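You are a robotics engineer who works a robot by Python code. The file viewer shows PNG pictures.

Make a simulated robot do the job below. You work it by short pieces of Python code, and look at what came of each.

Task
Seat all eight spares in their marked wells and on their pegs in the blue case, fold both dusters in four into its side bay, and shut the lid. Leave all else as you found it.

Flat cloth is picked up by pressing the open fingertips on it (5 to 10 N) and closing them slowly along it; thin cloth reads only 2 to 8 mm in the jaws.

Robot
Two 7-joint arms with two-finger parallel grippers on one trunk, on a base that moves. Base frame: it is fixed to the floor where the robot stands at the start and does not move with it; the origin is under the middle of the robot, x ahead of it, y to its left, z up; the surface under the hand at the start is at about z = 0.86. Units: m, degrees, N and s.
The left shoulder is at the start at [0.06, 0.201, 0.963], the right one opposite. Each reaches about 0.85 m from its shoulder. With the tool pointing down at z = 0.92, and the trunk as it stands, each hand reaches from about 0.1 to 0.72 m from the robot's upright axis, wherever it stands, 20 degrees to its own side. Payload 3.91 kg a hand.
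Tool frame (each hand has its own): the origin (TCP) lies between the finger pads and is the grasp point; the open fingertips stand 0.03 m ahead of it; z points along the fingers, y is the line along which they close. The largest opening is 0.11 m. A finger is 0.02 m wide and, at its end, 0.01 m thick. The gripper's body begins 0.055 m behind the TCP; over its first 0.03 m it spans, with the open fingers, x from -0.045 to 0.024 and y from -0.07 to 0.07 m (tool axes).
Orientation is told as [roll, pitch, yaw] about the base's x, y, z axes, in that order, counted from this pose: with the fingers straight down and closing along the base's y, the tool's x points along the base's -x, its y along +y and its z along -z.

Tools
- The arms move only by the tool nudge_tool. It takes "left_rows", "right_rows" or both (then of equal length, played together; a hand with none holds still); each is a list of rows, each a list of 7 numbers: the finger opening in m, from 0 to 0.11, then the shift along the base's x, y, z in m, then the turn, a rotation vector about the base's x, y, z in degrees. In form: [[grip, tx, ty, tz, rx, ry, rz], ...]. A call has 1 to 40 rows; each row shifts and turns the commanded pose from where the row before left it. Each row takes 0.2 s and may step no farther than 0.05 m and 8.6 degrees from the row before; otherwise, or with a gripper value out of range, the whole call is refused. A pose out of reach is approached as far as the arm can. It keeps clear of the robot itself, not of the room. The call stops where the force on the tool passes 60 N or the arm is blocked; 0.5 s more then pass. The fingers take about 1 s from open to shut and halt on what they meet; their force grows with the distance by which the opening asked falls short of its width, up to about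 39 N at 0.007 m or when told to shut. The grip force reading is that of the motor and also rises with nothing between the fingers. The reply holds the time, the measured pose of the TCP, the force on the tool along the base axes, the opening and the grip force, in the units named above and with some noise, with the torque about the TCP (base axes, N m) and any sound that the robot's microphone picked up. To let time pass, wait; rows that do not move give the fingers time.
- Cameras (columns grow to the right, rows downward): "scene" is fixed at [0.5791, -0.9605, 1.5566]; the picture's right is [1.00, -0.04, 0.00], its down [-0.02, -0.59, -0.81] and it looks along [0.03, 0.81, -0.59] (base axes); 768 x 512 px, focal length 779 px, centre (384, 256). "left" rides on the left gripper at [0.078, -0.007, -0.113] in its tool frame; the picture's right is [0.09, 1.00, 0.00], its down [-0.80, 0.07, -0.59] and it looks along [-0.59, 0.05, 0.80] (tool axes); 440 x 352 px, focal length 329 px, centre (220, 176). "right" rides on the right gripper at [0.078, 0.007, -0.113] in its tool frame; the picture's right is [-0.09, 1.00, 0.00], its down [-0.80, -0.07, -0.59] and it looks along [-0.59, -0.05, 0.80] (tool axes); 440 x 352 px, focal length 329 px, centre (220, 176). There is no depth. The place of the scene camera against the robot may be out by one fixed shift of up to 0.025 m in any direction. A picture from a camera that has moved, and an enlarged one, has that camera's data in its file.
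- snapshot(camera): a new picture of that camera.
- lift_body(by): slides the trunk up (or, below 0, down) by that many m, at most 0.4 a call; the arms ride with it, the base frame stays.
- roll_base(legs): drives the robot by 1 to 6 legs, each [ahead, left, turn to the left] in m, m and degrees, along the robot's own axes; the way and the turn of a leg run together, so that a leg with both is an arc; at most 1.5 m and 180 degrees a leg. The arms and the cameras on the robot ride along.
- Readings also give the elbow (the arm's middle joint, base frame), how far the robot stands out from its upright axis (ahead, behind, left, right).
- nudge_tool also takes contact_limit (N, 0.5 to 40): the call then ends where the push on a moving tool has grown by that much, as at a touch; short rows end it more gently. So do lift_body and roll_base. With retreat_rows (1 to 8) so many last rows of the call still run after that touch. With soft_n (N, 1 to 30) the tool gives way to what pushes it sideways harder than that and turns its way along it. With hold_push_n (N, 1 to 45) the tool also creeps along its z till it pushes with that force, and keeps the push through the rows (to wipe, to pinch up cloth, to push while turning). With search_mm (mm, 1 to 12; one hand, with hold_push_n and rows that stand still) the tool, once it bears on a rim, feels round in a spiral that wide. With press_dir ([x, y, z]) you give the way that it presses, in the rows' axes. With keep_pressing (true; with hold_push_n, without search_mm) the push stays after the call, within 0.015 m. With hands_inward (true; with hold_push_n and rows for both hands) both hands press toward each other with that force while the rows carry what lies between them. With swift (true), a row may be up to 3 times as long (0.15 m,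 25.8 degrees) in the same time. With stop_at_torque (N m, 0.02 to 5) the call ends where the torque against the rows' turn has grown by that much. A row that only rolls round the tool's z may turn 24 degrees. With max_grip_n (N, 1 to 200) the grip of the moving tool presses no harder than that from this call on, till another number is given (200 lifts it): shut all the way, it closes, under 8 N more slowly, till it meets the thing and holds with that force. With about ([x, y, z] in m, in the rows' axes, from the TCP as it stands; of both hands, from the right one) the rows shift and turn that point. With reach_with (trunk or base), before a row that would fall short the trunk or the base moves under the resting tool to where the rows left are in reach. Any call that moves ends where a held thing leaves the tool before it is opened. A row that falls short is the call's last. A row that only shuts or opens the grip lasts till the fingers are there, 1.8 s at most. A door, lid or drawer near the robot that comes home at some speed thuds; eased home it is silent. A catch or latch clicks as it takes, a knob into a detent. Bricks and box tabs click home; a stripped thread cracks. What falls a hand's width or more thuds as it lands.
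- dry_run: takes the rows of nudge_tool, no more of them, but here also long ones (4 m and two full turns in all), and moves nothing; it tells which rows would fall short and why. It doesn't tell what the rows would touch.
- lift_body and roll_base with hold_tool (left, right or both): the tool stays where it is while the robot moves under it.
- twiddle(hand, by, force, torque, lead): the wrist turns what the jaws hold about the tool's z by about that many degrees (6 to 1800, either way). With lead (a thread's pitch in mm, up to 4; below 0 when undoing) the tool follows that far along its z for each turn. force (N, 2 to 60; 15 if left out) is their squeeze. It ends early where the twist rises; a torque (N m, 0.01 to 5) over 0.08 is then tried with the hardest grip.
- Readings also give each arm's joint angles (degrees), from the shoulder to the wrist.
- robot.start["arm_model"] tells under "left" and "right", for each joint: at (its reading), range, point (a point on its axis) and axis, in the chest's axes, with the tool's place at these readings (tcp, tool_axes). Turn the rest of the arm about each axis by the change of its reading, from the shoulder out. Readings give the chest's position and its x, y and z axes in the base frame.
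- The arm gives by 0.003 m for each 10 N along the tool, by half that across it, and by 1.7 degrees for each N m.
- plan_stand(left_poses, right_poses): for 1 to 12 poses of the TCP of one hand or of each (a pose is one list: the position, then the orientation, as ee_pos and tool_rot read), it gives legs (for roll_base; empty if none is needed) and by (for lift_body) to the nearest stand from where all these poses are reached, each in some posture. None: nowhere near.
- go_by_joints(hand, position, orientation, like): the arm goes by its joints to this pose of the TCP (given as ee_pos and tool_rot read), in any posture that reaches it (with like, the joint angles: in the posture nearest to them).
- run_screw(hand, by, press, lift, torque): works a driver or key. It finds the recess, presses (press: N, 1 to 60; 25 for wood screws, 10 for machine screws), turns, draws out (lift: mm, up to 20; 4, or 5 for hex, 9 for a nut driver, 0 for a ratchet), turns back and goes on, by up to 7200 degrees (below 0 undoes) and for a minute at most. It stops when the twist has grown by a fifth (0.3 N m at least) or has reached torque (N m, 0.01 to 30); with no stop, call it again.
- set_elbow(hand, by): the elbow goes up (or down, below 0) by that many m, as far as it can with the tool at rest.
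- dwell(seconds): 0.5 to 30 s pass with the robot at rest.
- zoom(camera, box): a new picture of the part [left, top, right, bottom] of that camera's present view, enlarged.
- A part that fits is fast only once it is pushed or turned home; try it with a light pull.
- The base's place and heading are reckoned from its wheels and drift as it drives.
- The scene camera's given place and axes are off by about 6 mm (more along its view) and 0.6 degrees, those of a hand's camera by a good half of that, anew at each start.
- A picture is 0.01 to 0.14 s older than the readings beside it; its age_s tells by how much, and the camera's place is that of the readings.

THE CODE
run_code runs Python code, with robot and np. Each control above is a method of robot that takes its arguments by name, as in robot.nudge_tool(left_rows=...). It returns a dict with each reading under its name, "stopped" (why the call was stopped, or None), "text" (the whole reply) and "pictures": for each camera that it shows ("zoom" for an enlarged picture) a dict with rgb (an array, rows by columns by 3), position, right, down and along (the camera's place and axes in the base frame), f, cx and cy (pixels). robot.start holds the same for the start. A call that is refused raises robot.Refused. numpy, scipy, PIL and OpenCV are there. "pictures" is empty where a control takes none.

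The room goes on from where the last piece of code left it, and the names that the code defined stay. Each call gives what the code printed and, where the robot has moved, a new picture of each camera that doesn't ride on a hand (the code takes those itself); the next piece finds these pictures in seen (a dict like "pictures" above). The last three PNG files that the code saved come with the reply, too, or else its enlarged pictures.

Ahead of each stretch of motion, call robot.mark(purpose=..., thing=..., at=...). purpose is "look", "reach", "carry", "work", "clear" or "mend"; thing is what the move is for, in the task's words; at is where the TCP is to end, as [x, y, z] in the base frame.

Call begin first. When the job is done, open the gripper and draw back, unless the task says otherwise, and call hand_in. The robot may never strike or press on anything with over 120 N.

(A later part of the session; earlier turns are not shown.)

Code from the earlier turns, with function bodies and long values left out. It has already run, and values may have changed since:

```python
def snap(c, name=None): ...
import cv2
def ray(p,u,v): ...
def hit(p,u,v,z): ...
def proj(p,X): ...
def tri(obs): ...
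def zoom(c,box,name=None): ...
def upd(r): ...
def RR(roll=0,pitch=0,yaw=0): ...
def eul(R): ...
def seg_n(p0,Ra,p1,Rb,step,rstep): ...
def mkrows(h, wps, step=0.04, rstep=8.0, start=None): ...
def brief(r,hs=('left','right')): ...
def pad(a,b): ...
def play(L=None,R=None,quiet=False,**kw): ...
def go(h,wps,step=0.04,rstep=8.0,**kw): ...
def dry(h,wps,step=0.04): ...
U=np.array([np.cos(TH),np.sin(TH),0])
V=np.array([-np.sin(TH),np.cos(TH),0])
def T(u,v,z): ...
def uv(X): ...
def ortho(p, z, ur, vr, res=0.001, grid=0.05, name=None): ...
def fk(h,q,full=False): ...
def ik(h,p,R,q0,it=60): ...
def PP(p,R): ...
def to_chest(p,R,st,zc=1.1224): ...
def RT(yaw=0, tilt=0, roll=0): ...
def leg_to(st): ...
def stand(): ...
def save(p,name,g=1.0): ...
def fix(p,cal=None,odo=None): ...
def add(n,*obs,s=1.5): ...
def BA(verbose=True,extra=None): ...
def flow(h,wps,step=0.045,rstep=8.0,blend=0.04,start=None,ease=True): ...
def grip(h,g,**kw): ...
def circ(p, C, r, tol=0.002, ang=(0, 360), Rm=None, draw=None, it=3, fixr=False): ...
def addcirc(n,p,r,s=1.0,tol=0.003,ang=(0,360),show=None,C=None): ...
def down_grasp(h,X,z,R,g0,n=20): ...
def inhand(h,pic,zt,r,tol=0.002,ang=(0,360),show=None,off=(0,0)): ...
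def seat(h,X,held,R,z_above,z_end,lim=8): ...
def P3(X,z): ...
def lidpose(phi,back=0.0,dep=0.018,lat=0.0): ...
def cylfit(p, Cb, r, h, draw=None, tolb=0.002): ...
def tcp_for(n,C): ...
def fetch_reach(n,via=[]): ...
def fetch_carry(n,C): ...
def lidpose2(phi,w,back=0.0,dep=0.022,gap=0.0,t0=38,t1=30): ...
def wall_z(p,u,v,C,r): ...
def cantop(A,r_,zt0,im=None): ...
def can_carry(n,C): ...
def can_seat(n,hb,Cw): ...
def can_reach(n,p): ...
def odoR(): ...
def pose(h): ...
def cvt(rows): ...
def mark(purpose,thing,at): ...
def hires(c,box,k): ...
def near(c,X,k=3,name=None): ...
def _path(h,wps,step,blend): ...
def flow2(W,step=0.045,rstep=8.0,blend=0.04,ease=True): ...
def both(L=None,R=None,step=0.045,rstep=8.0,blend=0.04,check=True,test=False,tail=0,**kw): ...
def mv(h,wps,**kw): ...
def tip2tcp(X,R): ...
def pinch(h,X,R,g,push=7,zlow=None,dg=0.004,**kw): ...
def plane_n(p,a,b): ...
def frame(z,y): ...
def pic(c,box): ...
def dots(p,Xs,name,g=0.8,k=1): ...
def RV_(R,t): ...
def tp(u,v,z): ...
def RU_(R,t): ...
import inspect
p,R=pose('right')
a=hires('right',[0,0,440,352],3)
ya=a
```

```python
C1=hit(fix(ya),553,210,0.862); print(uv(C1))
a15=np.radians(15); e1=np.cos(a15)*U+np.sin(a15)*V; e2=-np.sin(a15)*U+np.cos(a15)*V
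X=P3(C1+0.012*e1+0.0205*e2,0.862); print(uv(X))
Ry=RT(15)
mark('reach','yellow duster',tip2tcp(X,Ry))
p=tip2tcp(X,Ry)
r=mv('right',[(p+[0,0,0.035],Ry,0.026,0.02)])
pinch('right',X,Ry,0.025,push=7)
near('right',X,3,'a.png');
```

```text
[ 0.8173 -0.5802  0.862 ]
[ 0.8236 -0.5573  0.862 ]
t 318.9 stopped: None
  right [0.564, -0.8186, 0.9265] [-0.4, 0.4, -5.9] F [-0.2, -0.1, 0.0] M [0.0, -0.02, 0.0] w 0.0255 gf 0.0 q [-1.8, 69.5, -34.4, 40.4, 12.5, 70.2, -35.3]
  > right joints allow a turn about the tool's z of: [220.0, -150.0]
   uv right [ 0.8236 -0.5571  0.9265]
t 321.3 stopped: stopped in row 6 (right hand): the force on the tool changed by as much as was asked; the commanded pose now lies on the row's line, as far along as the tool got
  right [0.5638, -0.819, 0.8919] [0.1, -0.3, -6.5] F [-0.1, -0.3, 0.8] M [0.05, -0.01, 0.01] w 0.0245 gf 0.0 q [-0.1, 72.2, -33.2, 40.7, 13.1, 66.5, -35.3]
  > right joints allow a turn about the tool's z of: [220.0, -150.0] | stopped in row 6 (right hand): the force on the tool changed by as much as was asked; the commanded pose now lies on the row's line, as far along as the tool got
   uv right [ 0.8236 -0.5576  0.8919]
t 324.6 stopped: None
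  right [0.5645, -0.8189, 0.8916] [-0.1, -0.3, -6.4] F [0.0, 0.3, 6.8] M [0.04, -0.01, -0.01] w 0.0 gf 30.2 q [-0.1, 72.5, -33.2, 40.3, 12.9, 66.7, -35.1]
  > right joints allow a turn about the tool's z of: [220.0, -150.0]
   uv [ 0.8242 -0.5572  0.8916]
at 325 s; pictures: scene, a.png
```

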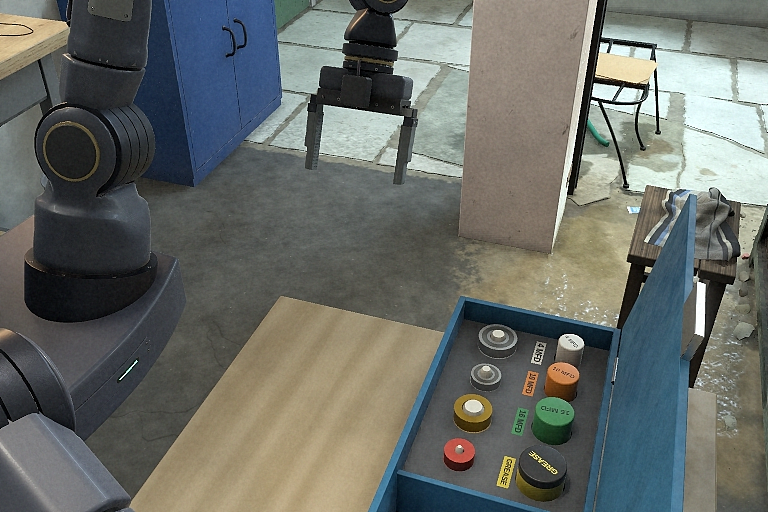

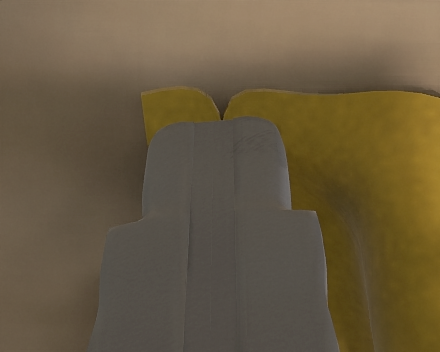

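```python
mark('carry','yellow duster',T(0.58,-0.10,1.245))
p,R=pose('right')
both(R=[(P3(p,0.96),Ry,0.0,0.03),(T(0.77,-0.56,1.09),RT(25),0.0)],test=True)
mv('right',[(P3(p,0.96),Ry,0.0,0.03),(T(0.77,-0.56,1.09),RT(25),0.0)])
a=hires('right',[0,0,440,352],2); save(a,'a.png',0.8)
```

```text
7 every row is in reach
t 326.6 stopped: None
  right [0.5124, -0.8019, 1.0861] [0.1, -0.1, 3.5] F [-0.2, -0.3, -0.1] M [0.06, -0.02, 0.0] w 0.0 gf 30.1 q [-9.1, 48.3, -33.6, 52.4, 5.2, 79.4, -44.7]
  > right joints allow a turn about the tool's z of: [240.0, -140.0]
   uv right [ 0.7695 -0.5603  1.0861]
at 327 s; pictures: scene, a.png
```

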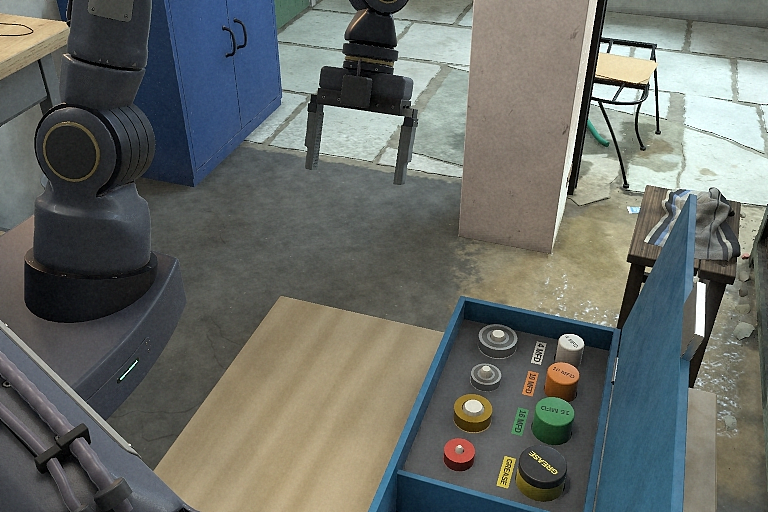

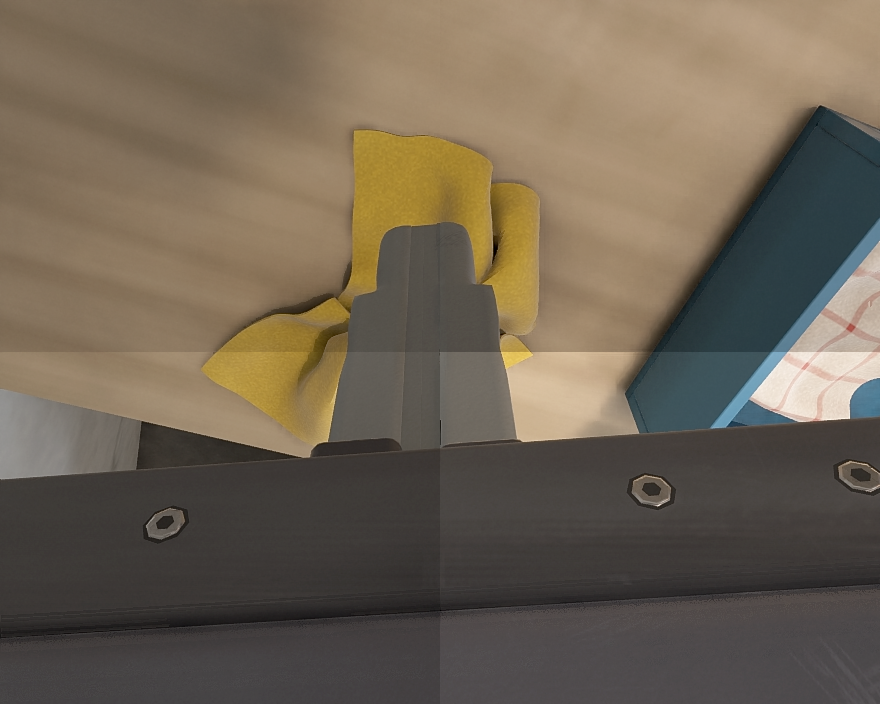

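```python
z=near('right',T(0.84,-0.55,0.862),4,'a.png')
ortho(fix(z),0.862,(0.78,0.90),(-0.62,-0.48),0.0002,0.02,'b.png');
```

```text
at 327 s; pictures: a.png, b.png
```

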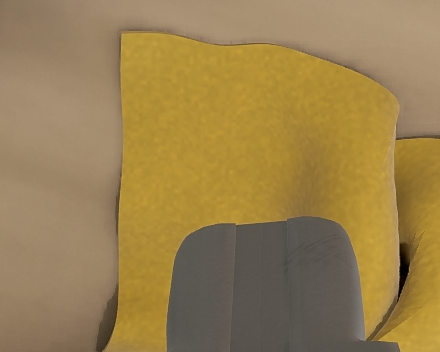

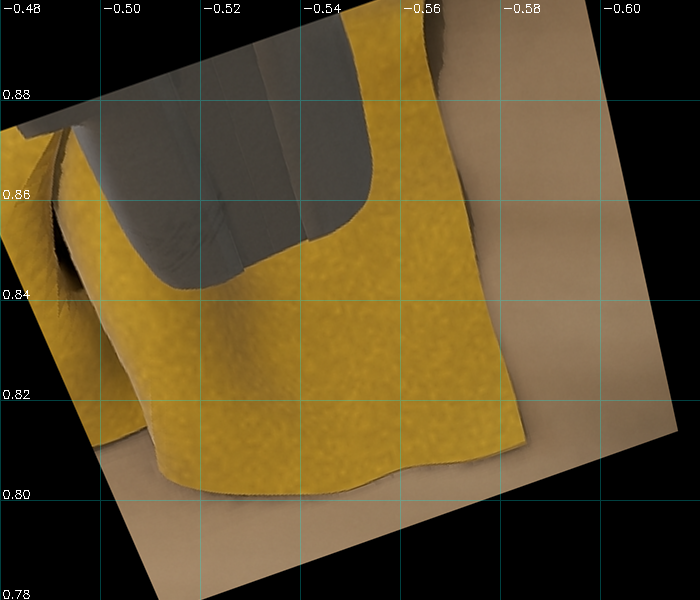

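```python
C1=hit(fix(z),121,33,0.862); print(uv(C1))
a15=np.radians(13); e1=np.cos(a15)*U+np.sin(a15)*V; e2=-np.sin(a15)*U+np.cos(a15)*V
X=P3(C1+0.015*e1+0.028*e2,0.862); print(uv(X))
Ry=RT(13); p=tip2tcp(X,Ry)
mark('mend','yellow duster',p)
r=mv('right',[(p+[0,0,0.03],Ry,0.036)])
b=near('right',X,3,'b.png')
pinch('right',X,Ry,0.036,push=8,dg=0.004)
near('right',X,3,'a.png');
```

```text
[ 0.8118 -0.5852  0.862 ]
[ 0.8201 -0.5546  0.862 ]
t 328.0 stopped: None
  right [0.5612, -0.8145, 0.921] [0.4, 0.3, -8.2] F [-0.4, -0.5, -0.5] M [0.08, -0.04, 0.0] w 0.036 gf 0.2 q [-1.4, 69.0, -32.5, 42.0, 11.4, 69.3, -32.9]
  > right joints allow a turn about the tool's z of: [220.0, -150.0]
   uv right [ 0.8195 -0.5543  0.921 ]
t 330.1 stopped: stopped in row 6 (right hand): the force on the tool changed by as much as was asked; the commanded pose now lies on the row's line, as far along as the tool got
  right [0.5623, -0.815, 0.8928] [0.0, -0.2, -8.1] F [-0.4, -0.3, 0.9] M [0.07, -0.04, 0.0] w 0.036 gf 0.1 q [-0.4, 71.3, -31.8, 42.4, 11.4, 65.7, -33.0]
  > right joints allow a turn about the tool's z of: [220.0, -150.0] | stopped in row 6 (right hand): the force on the tool changed by as much as was asked; the commanded pose now lies on the row's line, as far along as the tool got
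   uv right [ 0.8207 -0.5544  0.8928]
t 338.4 stopped: None
  right [0.5631, -0.8146, 0.8918] [-0.3, -0.3, -8.0] F [-0.3, 0.5, 7.6] M [0.1, -0.11, 0.02] w 0.0026 gf 16.1 q [-0.4, 71.5, -31.7, 42.2, 11.0, 65.5, -32.7]
  > right joints allow a turn about the tool's z of: [220.0, -150.0]
   uv [ 0.8213 -0.5537  0.8918]
at 338 s; pictures: scene, b.png, a.png
```

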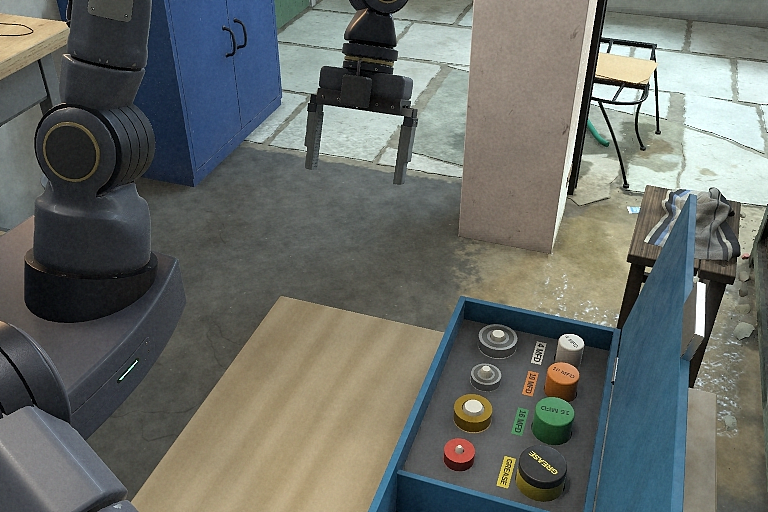

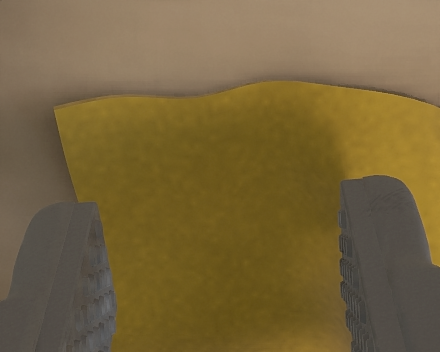

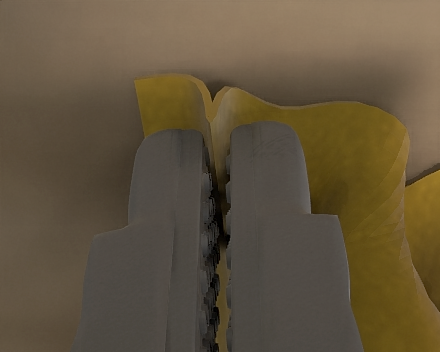

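```python
mark('carry','yellow duster',T(0.58,-0.11,1.245))
p,R=pose('right')
W=[(P3(p,0.97),Ry,0.0,0.03),(T(0.76,-0.55,1.12),RT(25),0.0),(T(0.62,-0.48,1.245),RT(45),0.0),(T(0.58,-0.30,1.25),RT(70),0.0),(T(0.58,-0.11,1.245),RT(90),0.0,0.03)]
both(R=W,test=True)
mv('right',W,step=0.04,blend=0.06,tail=3)
a=hires('left',[0,0,440,352],2); save(a,'a.png',0.8)
b=hires('right',[0,0,440,352],2); save(b,'b.png',0.8)
```

```text
22 every row is in reach
t 344.6 stopped: None
  right [0.4979, -0.3149, 1.2409] [0.1, 0.1, 68.4] F [-0.1, -0.2, -0.1] M [0.01, 0.0, -0.03] w 0.0026 gf 15.9 q [-57.9, 38.3, -10.5, 65.0, -6.6, 92.4, -45.9]
  > right joints allow a turn about the tool's z of: [250.0, -140.0]
   uv right [ 0.5793 -0.1117  1.2409]
at 345 s; pictures: scene, a.png, b.png
```

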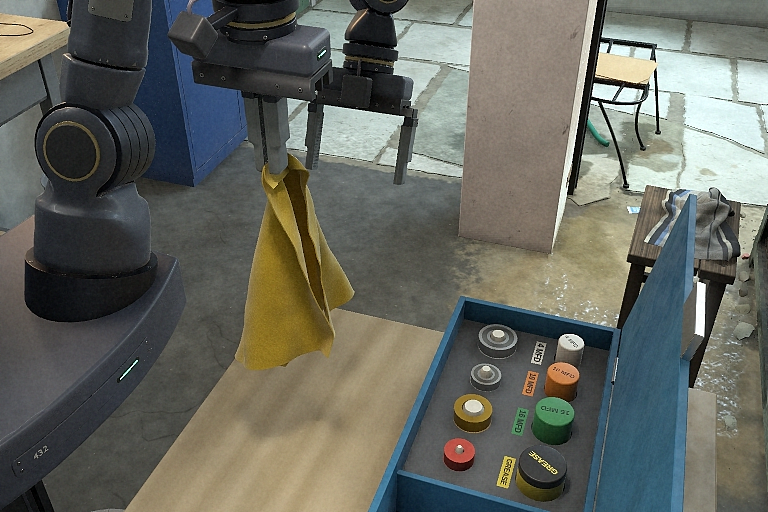

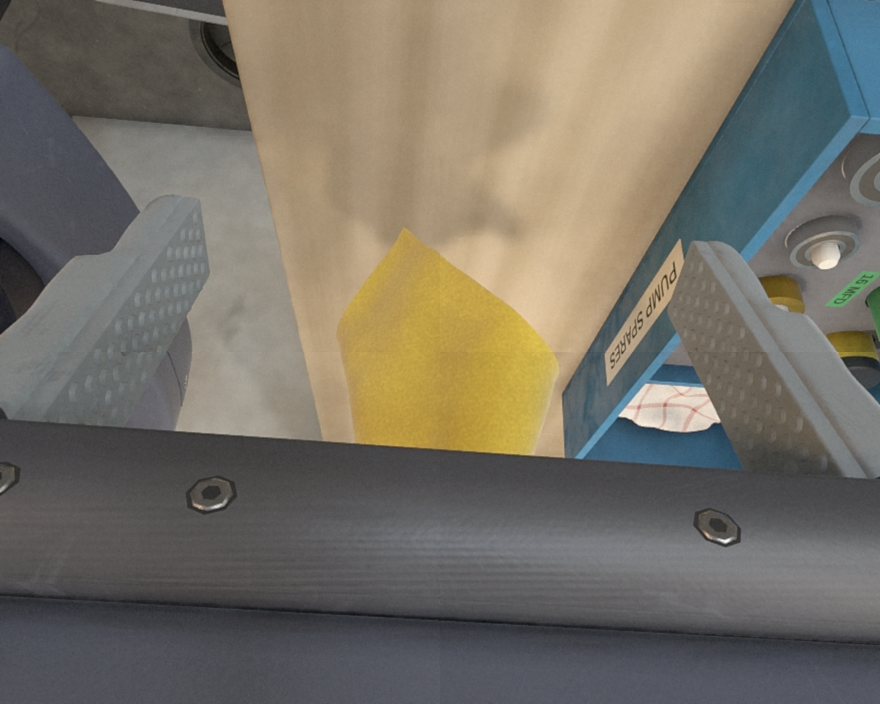

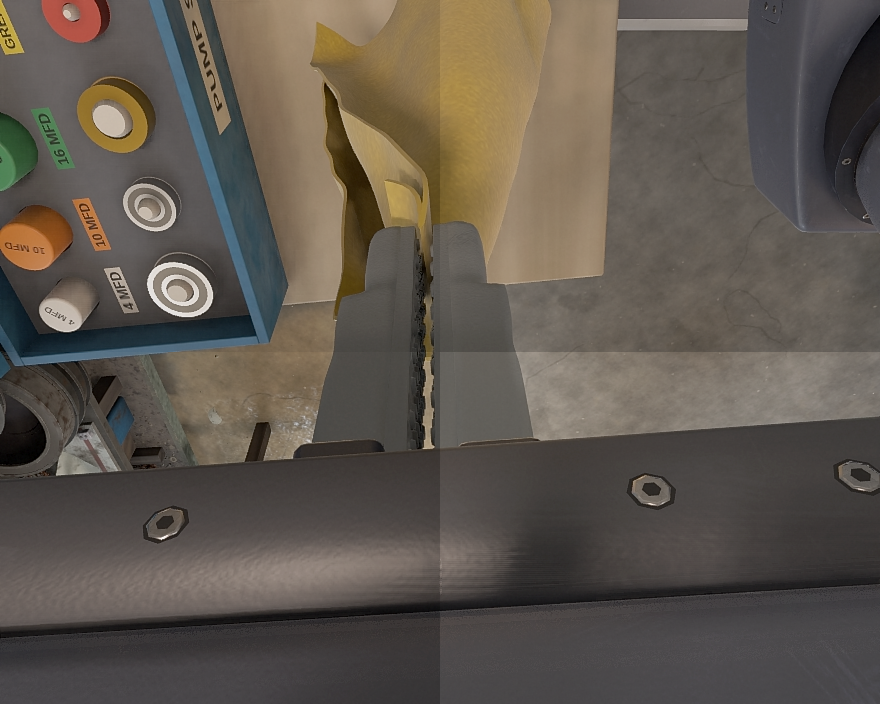

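```python
ys=hires('scene',[150,130,450,390],3); save(ys,'a.png',0.7)
yr=hires('right',[110,0,310,170],3); save(yr,'b.png',0.7)
yl=a
print(ys['rgb'].shape, yr['rgb'].shape)
```

```text
(1024, 1536, 3) (704, 880, 3)
at 350 s; pictures: a.png, b.png
```

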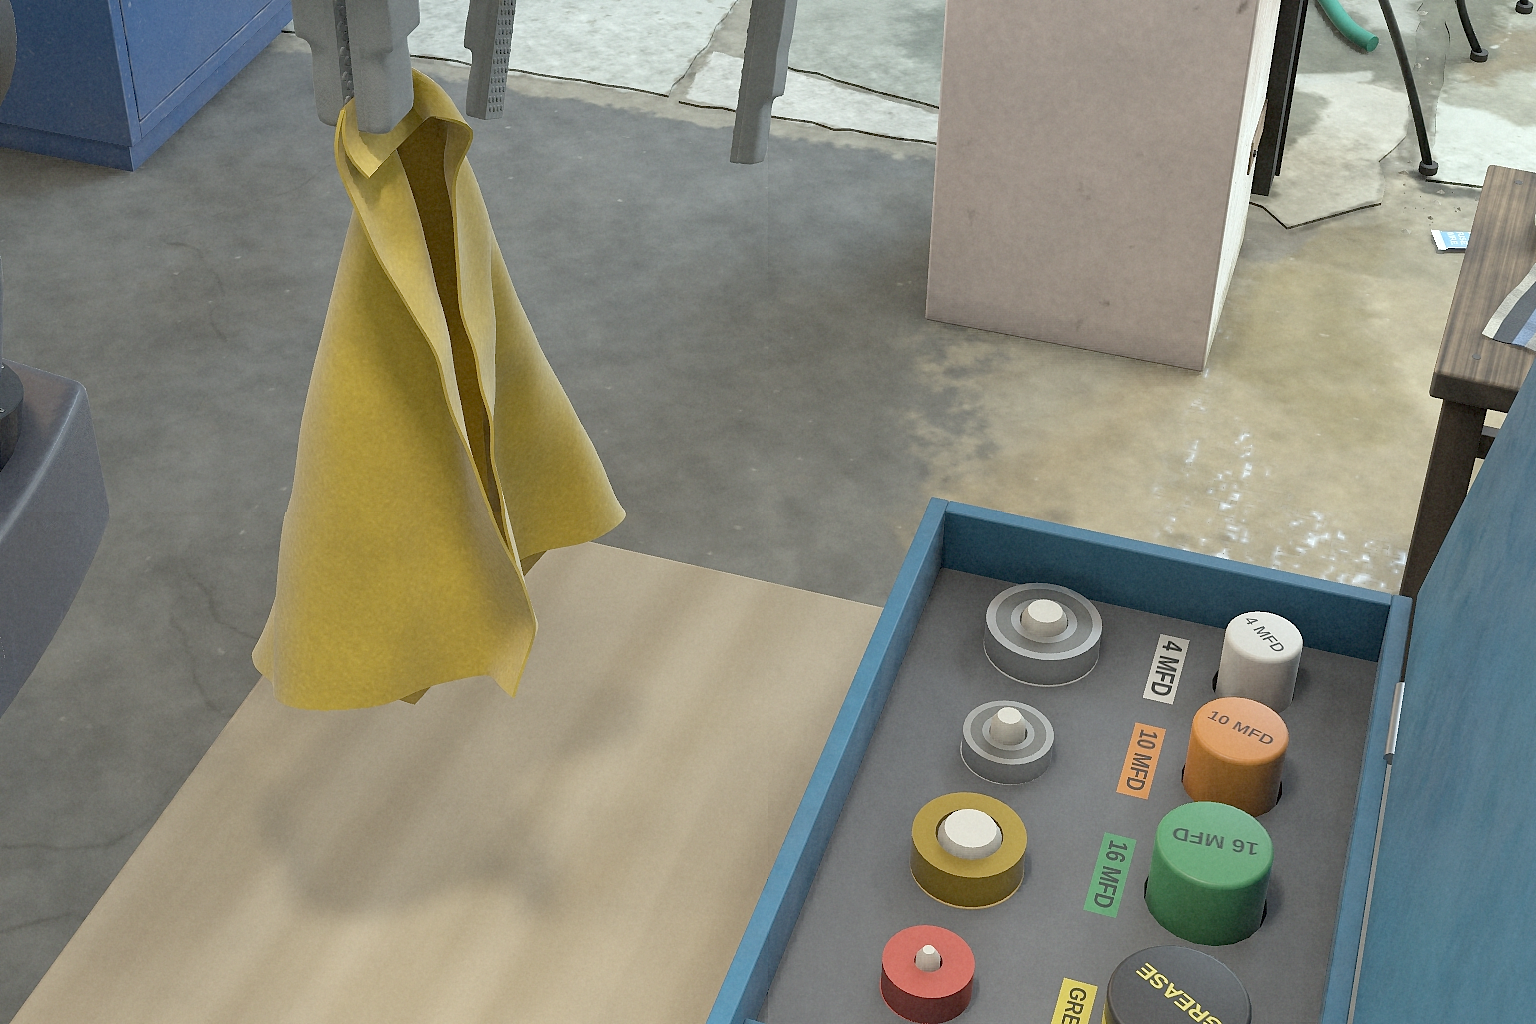

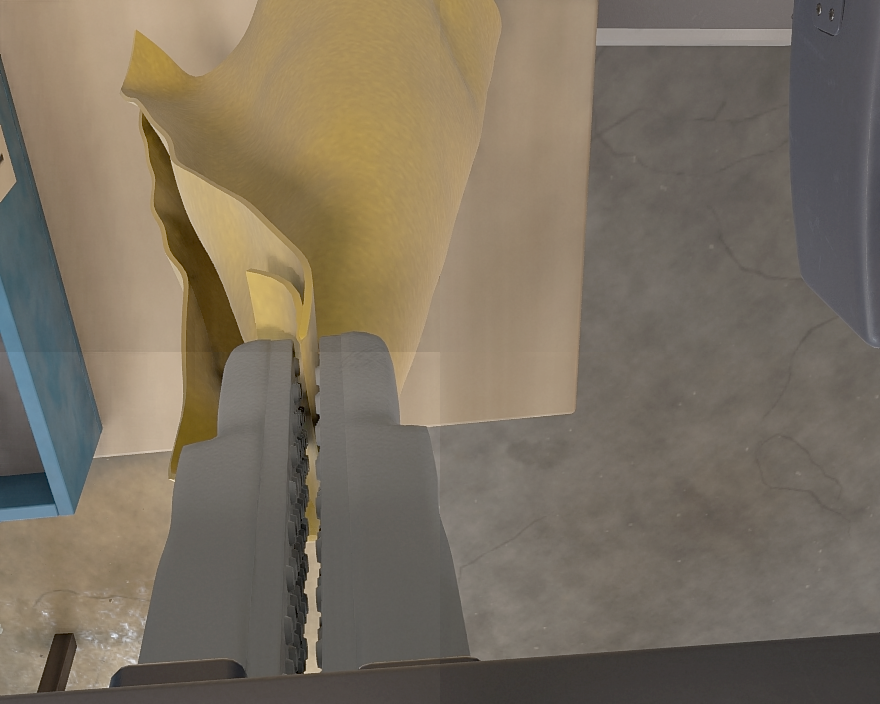

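```python
z1=pic('scene',[260,270,388,385]); save(z1,'a.png',0.6)
z2=pic('right',[130,0,204,59]); save(z2,'b.png',0.6)
print(z1['rgb'].shape)
X=tri([(fix(ys),514,696),(fix(yr),137,31)]); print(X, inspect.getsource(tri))
```

```text
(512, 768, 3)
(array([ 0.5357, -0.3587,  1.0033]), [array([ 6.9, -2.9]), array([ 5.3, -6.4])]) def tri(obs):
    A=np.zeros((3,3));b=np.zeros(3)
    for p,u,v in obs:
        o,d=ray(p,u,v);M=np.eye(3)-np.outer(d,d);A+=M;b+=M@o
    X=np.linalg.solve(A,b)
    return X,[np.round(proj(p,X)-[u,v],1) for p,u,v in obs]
at 351 s; pictures: a.png, b.png
```

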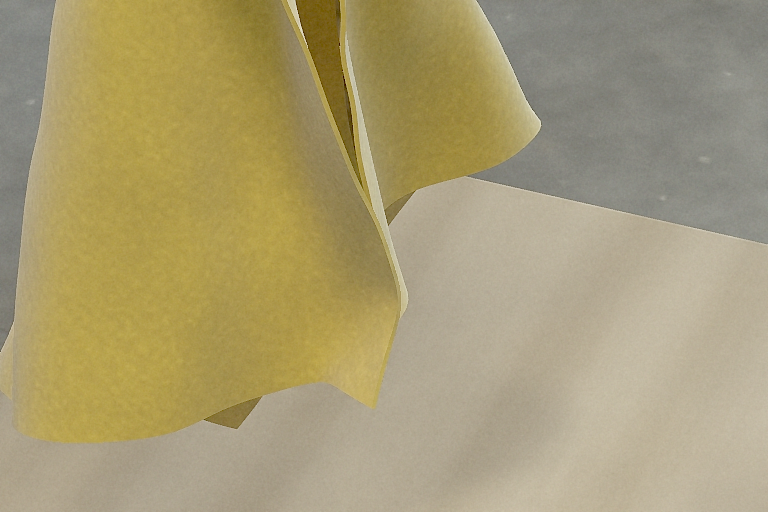

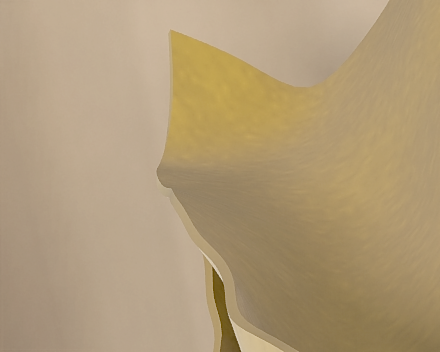

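```python
def dens(P,n=30):
    P=np.array(P,float); return np.concatenate([np.linspace(P[i],P[i+1],n,endpoint=False) for i in range(len(P)-1)]+[P[-1:]])
def curve3(p1,A,p2,B):
    Bd=dens(B); out=[]
    for a_ in A:
        o,d=ray(p1,*a_); best=None
        for b_ in Bd:
            o2,d2=ray(p2,*b_); n=np.cross(d,d2); e=abs((o2-o)@n)/np.linalg.norm(n)
            if best is None or e<best[0]: best=(e,b_)
        X,_=tri([(p1,*a_),(p2,*best[1])]); out.append(X); print(a_,np.round(best[1]),uv(X),round(best[0]*1000,1))
    return np.array(out)
ys=hires('scene',[150,130,450,390],3); yr=hires('right',[110,0,310,170],3)
save(ys['rgb'][50:750,200:700],'a.png',0.7); save(yr,'b.png',0.7)
A=curve3(fix(ys),[(337,150),(352,200),(385,260),(415,315),(438,355),(452,410),(480,480),(510,555),(527,605),(535,628),(514,696)],fix(yr),[(305,330),(308,265),(280,232),(240,195),(175,160),(160,130),(140,103),(123,92),(137,31)])
print()
B=curve3(fix(ys),[(470,128),(456,180),(458,250),(462,305),(482,345),(480,385),(492,420),(495,480),(505,550),(537,625)],fix(yr),[(172,478),(180,400),(185,290),(165,245),(150,205),(152,170),(141,115),(123,92)])
X=tri([(fix(ys),415,703),(fix(yl),406,228)]); print('C3',uv(X[0]),X[1])
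```

```text
(337, 150) [186. 166.] [ 0.5909 -0.1519  1.2226] 0.0
(352, 200) [288. 242.] [ 0.5812 -0.1291  1.1904] 0.0
(385, 260) [162. 134.] [ 0.5999 -0.1461  1.1828] 0.0
(415, 315) [186. 166.] [ 0.6013 -0.1329  1.1544] 0.0
(438, 355) [307. 287.] [ 0.5831 -0.0845  1.1024] 0.1
(452, 410) [124.  92.] [ 0.6159 -0.1414  1.1268] 0.0
(480, 480) [124.  86.] [ 0.6215 -0.1366  1.0964] 0.0
(510, 555) [126.  80.] [ 0.6277 -0.1311  1.0619] 0.2
(527, 605) [127.  74.] [ 0.6315 -0.1281  1.0383] 0.0
(535, 628) [128.  72.] [ 0.6333 -0.1266  1.0271] 0.1
(514, 696) [137.  31.] [ 0.6304 -0.1352  1.0033] 5.1

(470, 128) [173. 470.] [ 0.6059 -0.0938  1.2014] 0.1
(456, 180) [181. 385.] [ 0.6043 -0.1031  1.1873] 0.1
(458, 250) [184. 312.] [ 0.6053 -0.1073  1.1639] 0.2
(462, 305) [166. 246.] [ 0.6093 -0.1155  1.1489] 0.1
(482, 345) [163. 240.] [ 0.613  -0.1107  1.1309] 0.1
(480, 385) [151. 190.] [ 0.6153 -0.1191  1.1211] 0.1
(492, 420) [151. 179.] [ 0.6177 -0.117   1.1059] 0.1
(495, 480) [144. 130.] [ 0.6207 -0.1239  1.0867] 0.0
(505, 550) [123.  92.] [ 0.6272 -0.1298  1.0639] 3.5
(537, 625) [123.  92.] [ 0.6344 -0.1224  1.0265] 4.4
C3 [ 0.5466 -0.0583  0.9018] [array([2.5, 0.7]), array([-1.7,  0.5])]
at 351 s; pictures: a.png, b.png
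```

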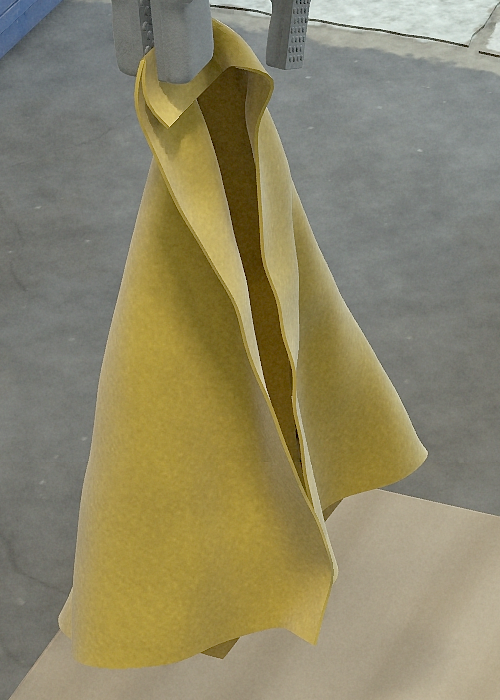

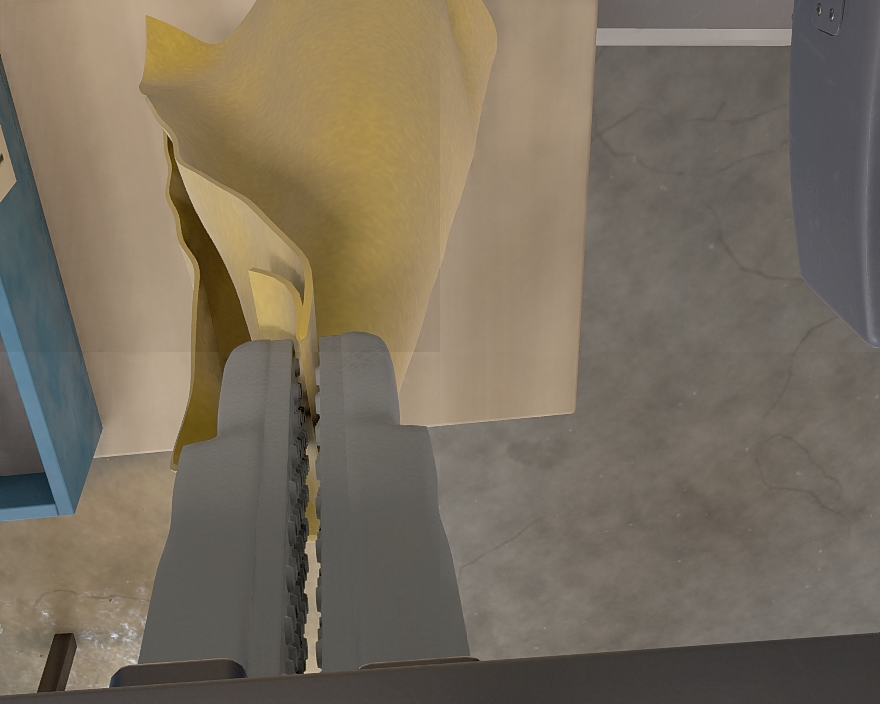

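```python
WR=[(T(0.585,-0.13,1.26),RT(160),0.0),(T(0.59,-0.15,1.275),RT(225),0.0)]
WL=[(T(0.56,0.09,1.10),RT(-90,50),0.08),(T(0.565,0.01,1.10),RT(-90,75),0.05)]
both(L=WL,R=WR,test=True)
print(uv(pose('left')[0]))
for j in robot.start['arm_model']['left']['joints'] if 'joints' in robot.start['arm_model']['left'] else []: print(j['range'])
print(robot.start['arm_model']['left'].keys())
```

```text
18 every row is in reach
[0.56   0.1499 1.0898]
dict_keys(['at', 'range', 'point', 'axis', 'slides', 'tcp', 'tool_axes'])
at 351 s; pictures: scene
```

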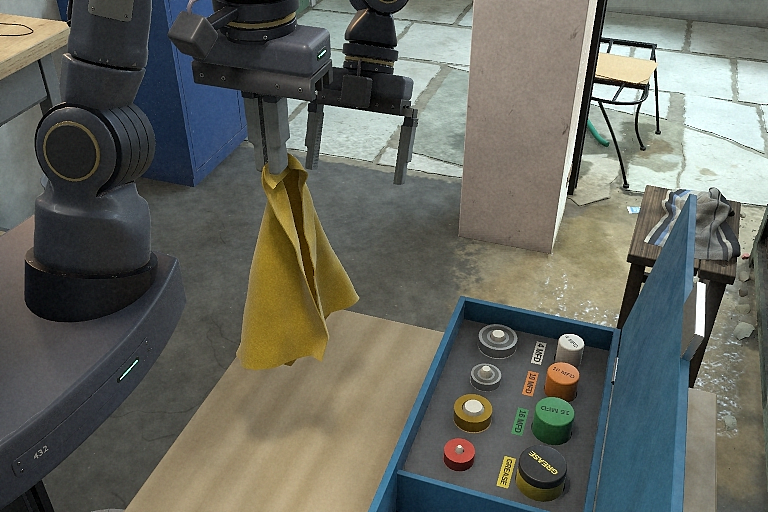

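```python
mark('reach','yellow duster',T(0.565,-0.11,1.06))
both(L=WL,R=WR,tail=4)
robot.dwell(seconds=1.5)
yl=hires('left',[0,0,440,352],2); save(yl,'a.png',0.8)
yr=hires('right',[0,0,440,352],2); save(yr,'b.png',0.8)
```

```text
t 355.9 stopped: None
  left [0.529, -0.1963, 1.1007] [-0.2, -74.9, -111.0] F [0.9, -0.3, 2.8] M [0.3, -0.16, -0.12] w 0.05 gf 0.2 q [22.5, 19.3, -17.0, 114.4, 48.3, 88.5, -146.5]
  right [0.4941, -0.3546, 1.2747] [0.0, -0.2, -156.4] F [-0.3, -0.4, -0.2] M [0.05, -0.03, -0.02] w 0.0026 gf 16.3 q [-35.0, 36.8, 26.7, 61.7, -26.3, 101.8, -172.6]
  > left joints allow a turn about the tool's z of: [30.0, -330.0] | right joints allow a turn about the tool's z of: [360.0, 0.0]
   uv left [0.5653 0.0101 1.1007]
   uv right [ 0.5902 -0.1501  1.2747]
at 358 s; pictures: scene, a.png, b.png
```

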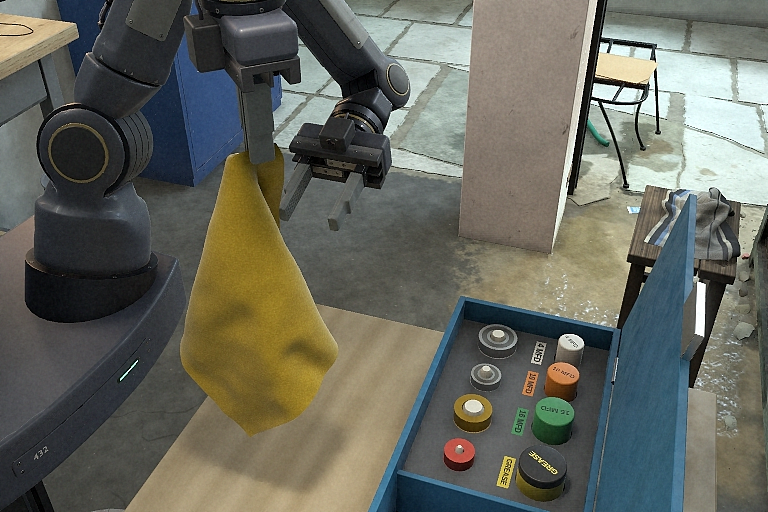

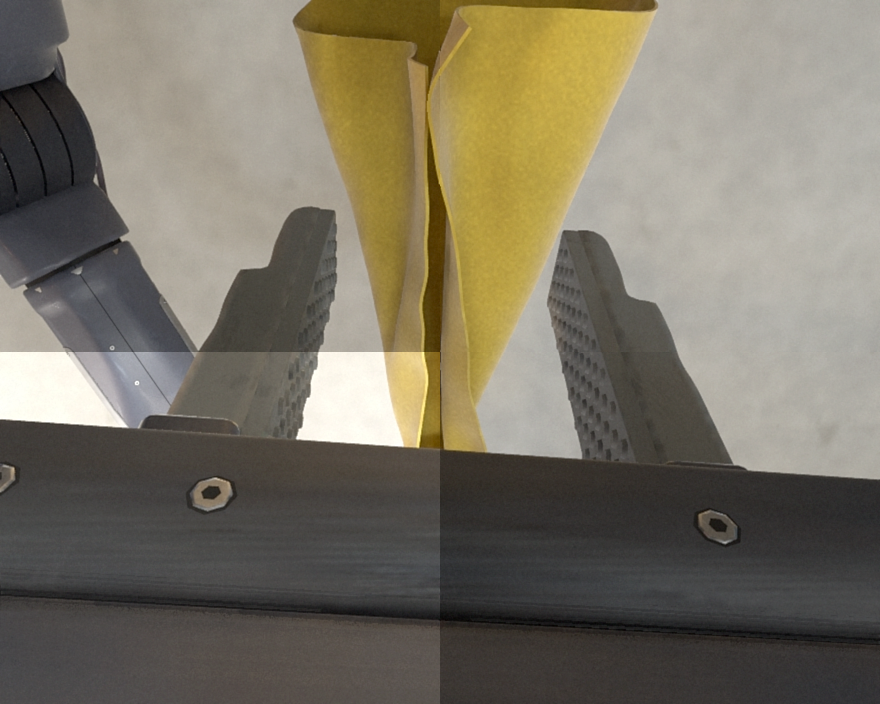

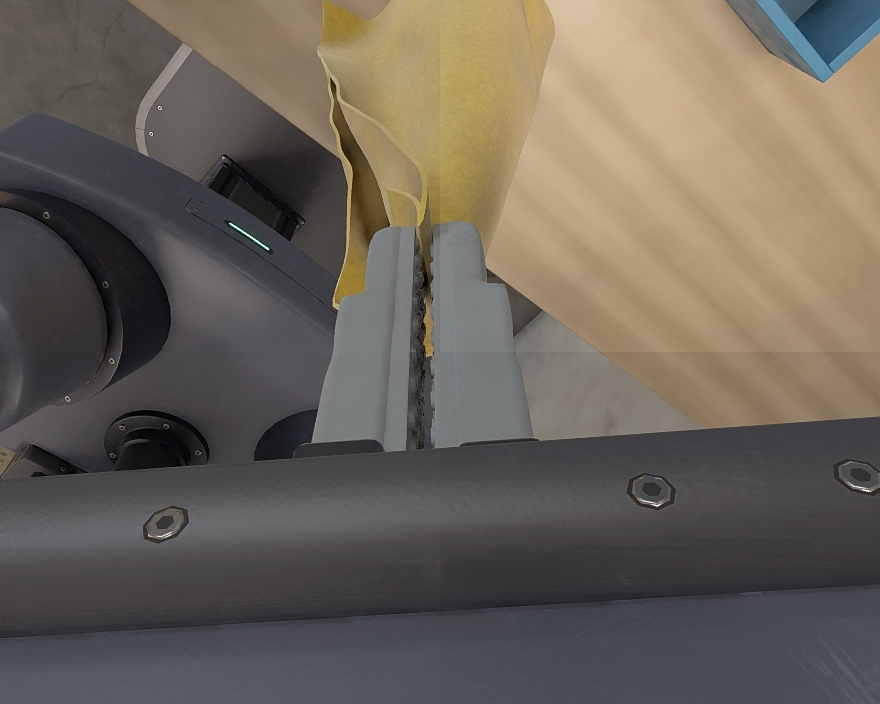

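```python
zl=pic('left',[150,0,290,112]); 
zl2=pic('left',[150,110,290,222]);
zr=pic('right',[130,0,250,96]);
im=np.concatenate([zl['rgb'],zl2['rgb']],0); im=cv2.resize(im,None,fx=1.5,fy=1.5,interpolation=cv2.INTER_CUBIC); save(im,'a.png',0.8)
save(cv2.resize(zr['rgb'],None,fx=2,fy=2,interpolation=cv2.INTER_CUBIC),'b.png',0.8)
```

```text
at 360 s; pictures: a.png, b.png
```

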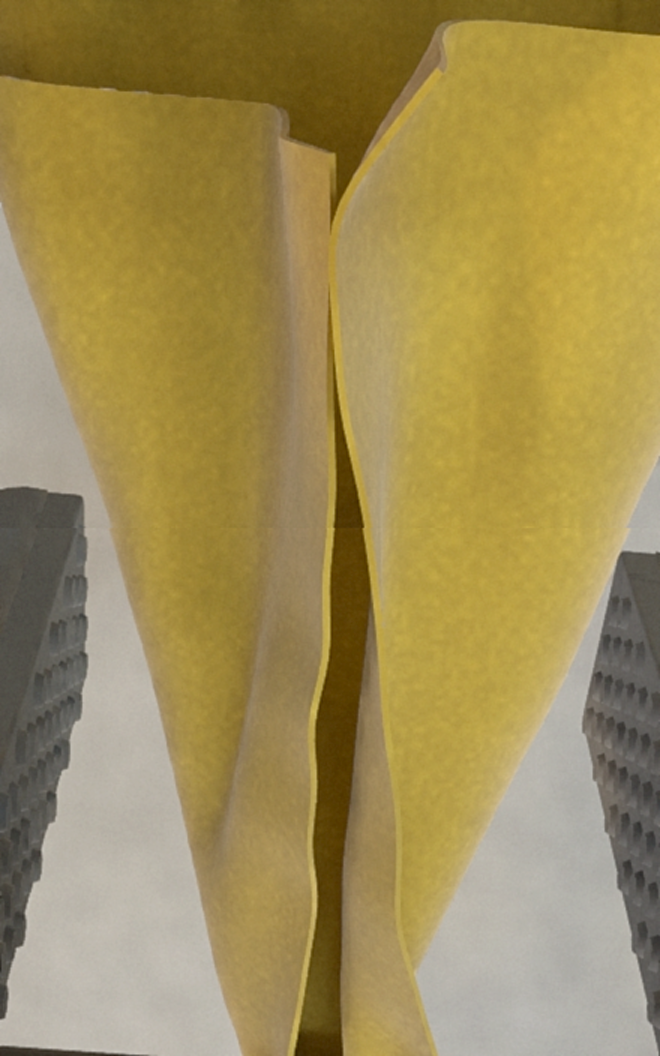

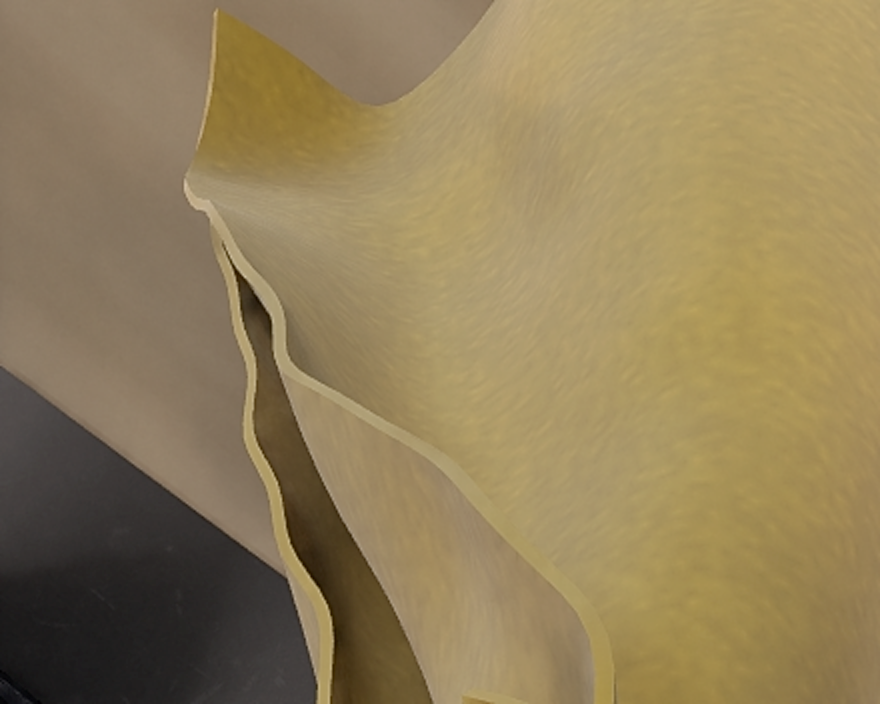

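```python
sc=lambda P,k,dy=0:[(x/k,(y-dy)/k) for x,y in P]
RA=sc([(217,10),(210,120),(187,180),(210,208),(275,310),(285,365),(440,455),(590,615),(605,700)],2)
RB=sc([(195,190),(212,225),(232,285),(252,370),(248,430),(275,490),(285,555),(325,620),(323,700)],2)
print('A');curve3(fix(zl),sc([(445,68),(380,150),(338,225),(338,350),(365,510)],1.5),fix(zr),RA)
curve3(fix(zl2),sc([(385,680),(400,850),(402,930),(435,1050)],1.5,528),fix(zr),RA)
print('B');curve3(fix(zl),sc([(334,153),(331,300),(331,500)],1.5),fix(zr),RB)
curve3(fix(zl2),sc([(325,650),(314,720),(314,920),(293,1050)],1.5,528),fix(zr),RB)
print(uv(fix(zl)['position']),uv(fix(zr)['position']))
X=tri([(fix(zl),445/1.5,68/1.5),(fix(zr),217/2,5)]);print(uv(X[0]),X[1])
X=tri([(fix(zl),455/1.5,20/1.5),(fix(zr),380/2,105/2)]);print(uv(X[0]),X[1])
```

```text
A
(296.6666666666667, 45.333333333333336) [108.   5.] [ 0.5755 -0.0962  1.038 ] 0.4
(253.33333333333334, 100.0) [106.  51.] [ 0.5683 -0.1016  1.0484] 0.0
(225.33333333333334, 150.0) [97. 82.] [ 0.5635 -0.1038  1.0585] 0.1
(225.33333333333334, 233.33333333333334) [104. 103.] [ 0.5652 -0.1077  1.0756] 0.0
(243.33333333333334, 340.0) [105. 104.] [ 0.5714 -0.1074  1.0985] 0.0
(256.6666666666667, 101.33333333333333) [115. 119.] [ 0.5773 -0.11    1.1242] 0.0
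(266.6666666666667, 214.66666666666666) [138. 156.] [ 0.5834 -0.1156  1.1556] 0.0
(268.0, 268.0) [285. 297.] [ 0.5888 -0.1459  1.1846] 0.0
(290.0, 348.0) [139. 162.] [ 0.5936 -0.114   1.193 ] 0.0
B
(222.66666666666666, 102.0) [98. 95.] [ 0.5605 -0.1057  1.0497] 3.5
(220.66666666666666, 200.0) [99. 97.] [ 0.5635 -0.106   1.0686] 0.0
(220.66666666666666, 333.3333333333333) [116. 142.] [ 0.5664 -0.1136  1.0985] 0.0
(216.66666666666666, 81.33333333333333) [126. 184.] [ 0.5676 -0.1189  1.1224] 0.0
(209.33333333333334, 128.0) [124. 212.] [ 0.5669 -0.121   1.1353] 0.1
(209.33333333333334, 261.3333333333333) [162. 313.] [ 0.5707 -0.1326  1.1777] 0.0
(195.33333333333334, 348.0) [162. 350.] [ 0.572  -0.1318  1.2036] 6.7
[0.5576 0.1307 1.0569] [ 0.6493 -0.1016  1.3833]
[ 0.5755 -0.0962  1.038 ] [array([-1. ,  0.1]), array([ 0.4, -0.7])]
[ 0.578  -0.1191  1.0298] [array([-0.7,  0.1]), array([ 0.3, -0.5])]
at 360 s; pictures: none, as the robot has not moved
```

```python
RL=RT(-90,75)
lt=lambda u,v,z,R=None:tip2tcp(T(u,v,z),RL if R is None else R)
mark('reach','yellow duster',lt(0.553,-0.126,1.058))
mv('left',[(lt(0.561,-0.095,1.176),RL,0.024,0.03),(lt(0.561,-0.147,1.168),RL,0.024,0.012)],blend=0.012,tail=1)
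a=pic('left',[110,20,330,196]); b=pic('right',[110,0,290,144])
save(cv2.resize(a['rgb'],None,fx=2,fy=2,interpolation=cv2.INTER_CUBIC),'a.png',0.8);save(cv2.resize(b['rgb'],None,fx=2,fy=2,interpolation=cv2.INTER_CUBIC),'b.png',0.8)
```

```text
t 362.8 stopped: None
  left [0.4778, -0.315, 1.1757] [-0.4, -74.9, -110.9] F [0.9, -0.3, 2.9] M [0.31, -0.16, -0.13] w 0.024 gf 0.0 q [6.2, 7.5, -5.4, 122.7, 60.0, 71.9, -129.2]
  > left joints allow a turn about the tool's z of: [40.0, -300.0]
   uv left [ 0.5606 -0.1191  1.1757]
at 363 s; pictures: scene, a.png, b.png
```

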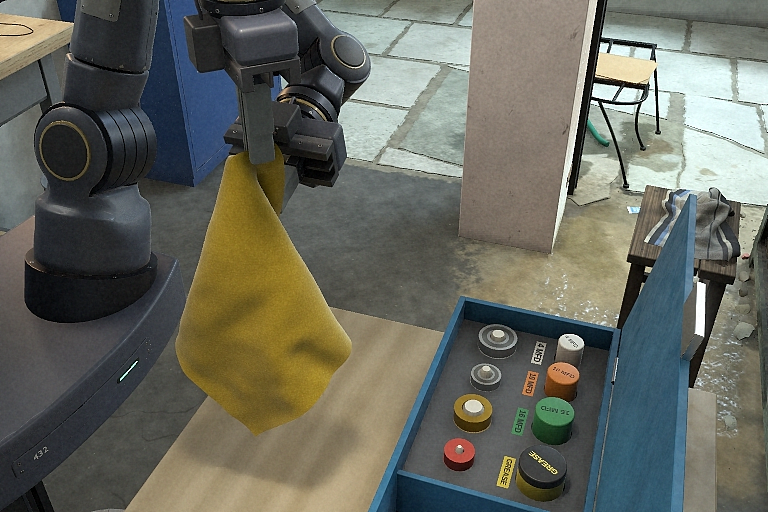

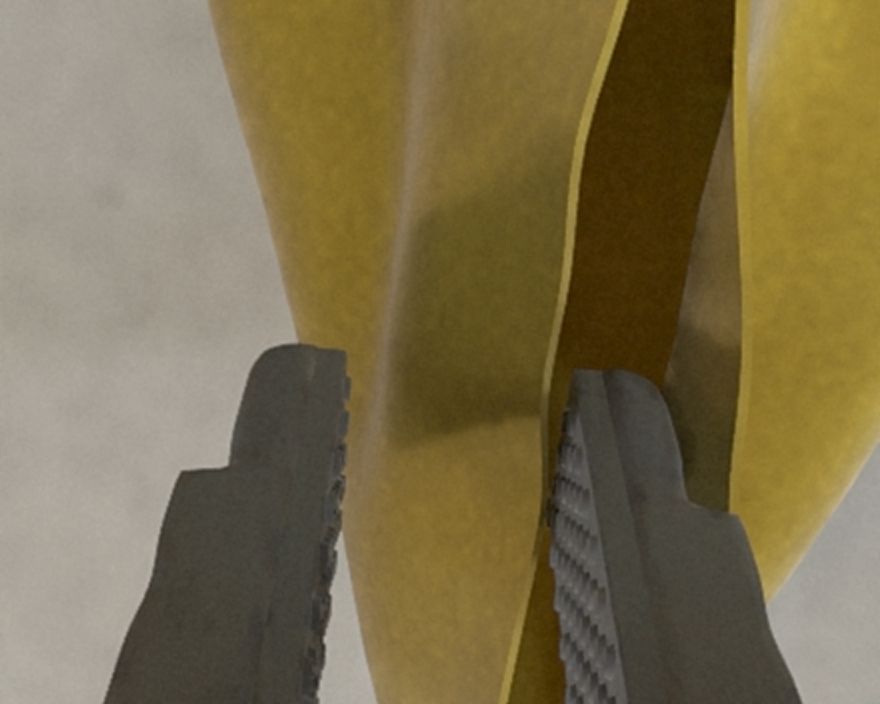

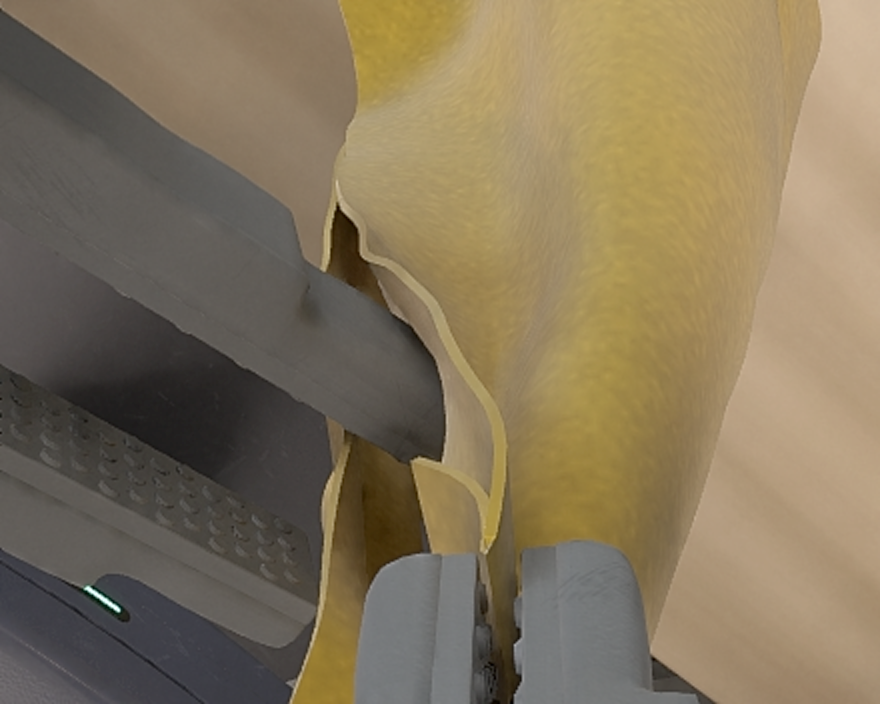

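```python
mv('left',[(lt(0.559,-0.144,1.13),RL,0.024,0.015),(lt(0.557,-0.137,1.085),RL,0.024,0.015)],blend=0.012,tail=1)
a=pic('left',[110,0,330,176]); b=pic('right',[110,0,290,144])
save(cv2.resize(a['rgb'],None,fx=2,fy=2,interpolation=cv2.INTER_CUBIC),'a.png',0.8);save(cv2.resize(b['rgb'],None,fx=2,fy=2,interpolation=cv2.INTER_CUBIC),'b.png',0.8)
```

```text
t 367.0 stopped: None
  left [0.4784, -0.303, 1.0927] [-0.3, -75.0, -110.9] F [0.9, -0.4, 3.0] M [0.33, -0.17, -0.13] w 0.024 gf 0.2 q [12.2, 19.8, -7.8, 126.4, 61.3, 70.0, -147.6]
  > left joints allow a turn about the tool's z of: [20.0, -320.0]
   uv left [ 0.5568 -0.1077  1.0927]
at 367 s; pictures: scene, a.png, b.png
```

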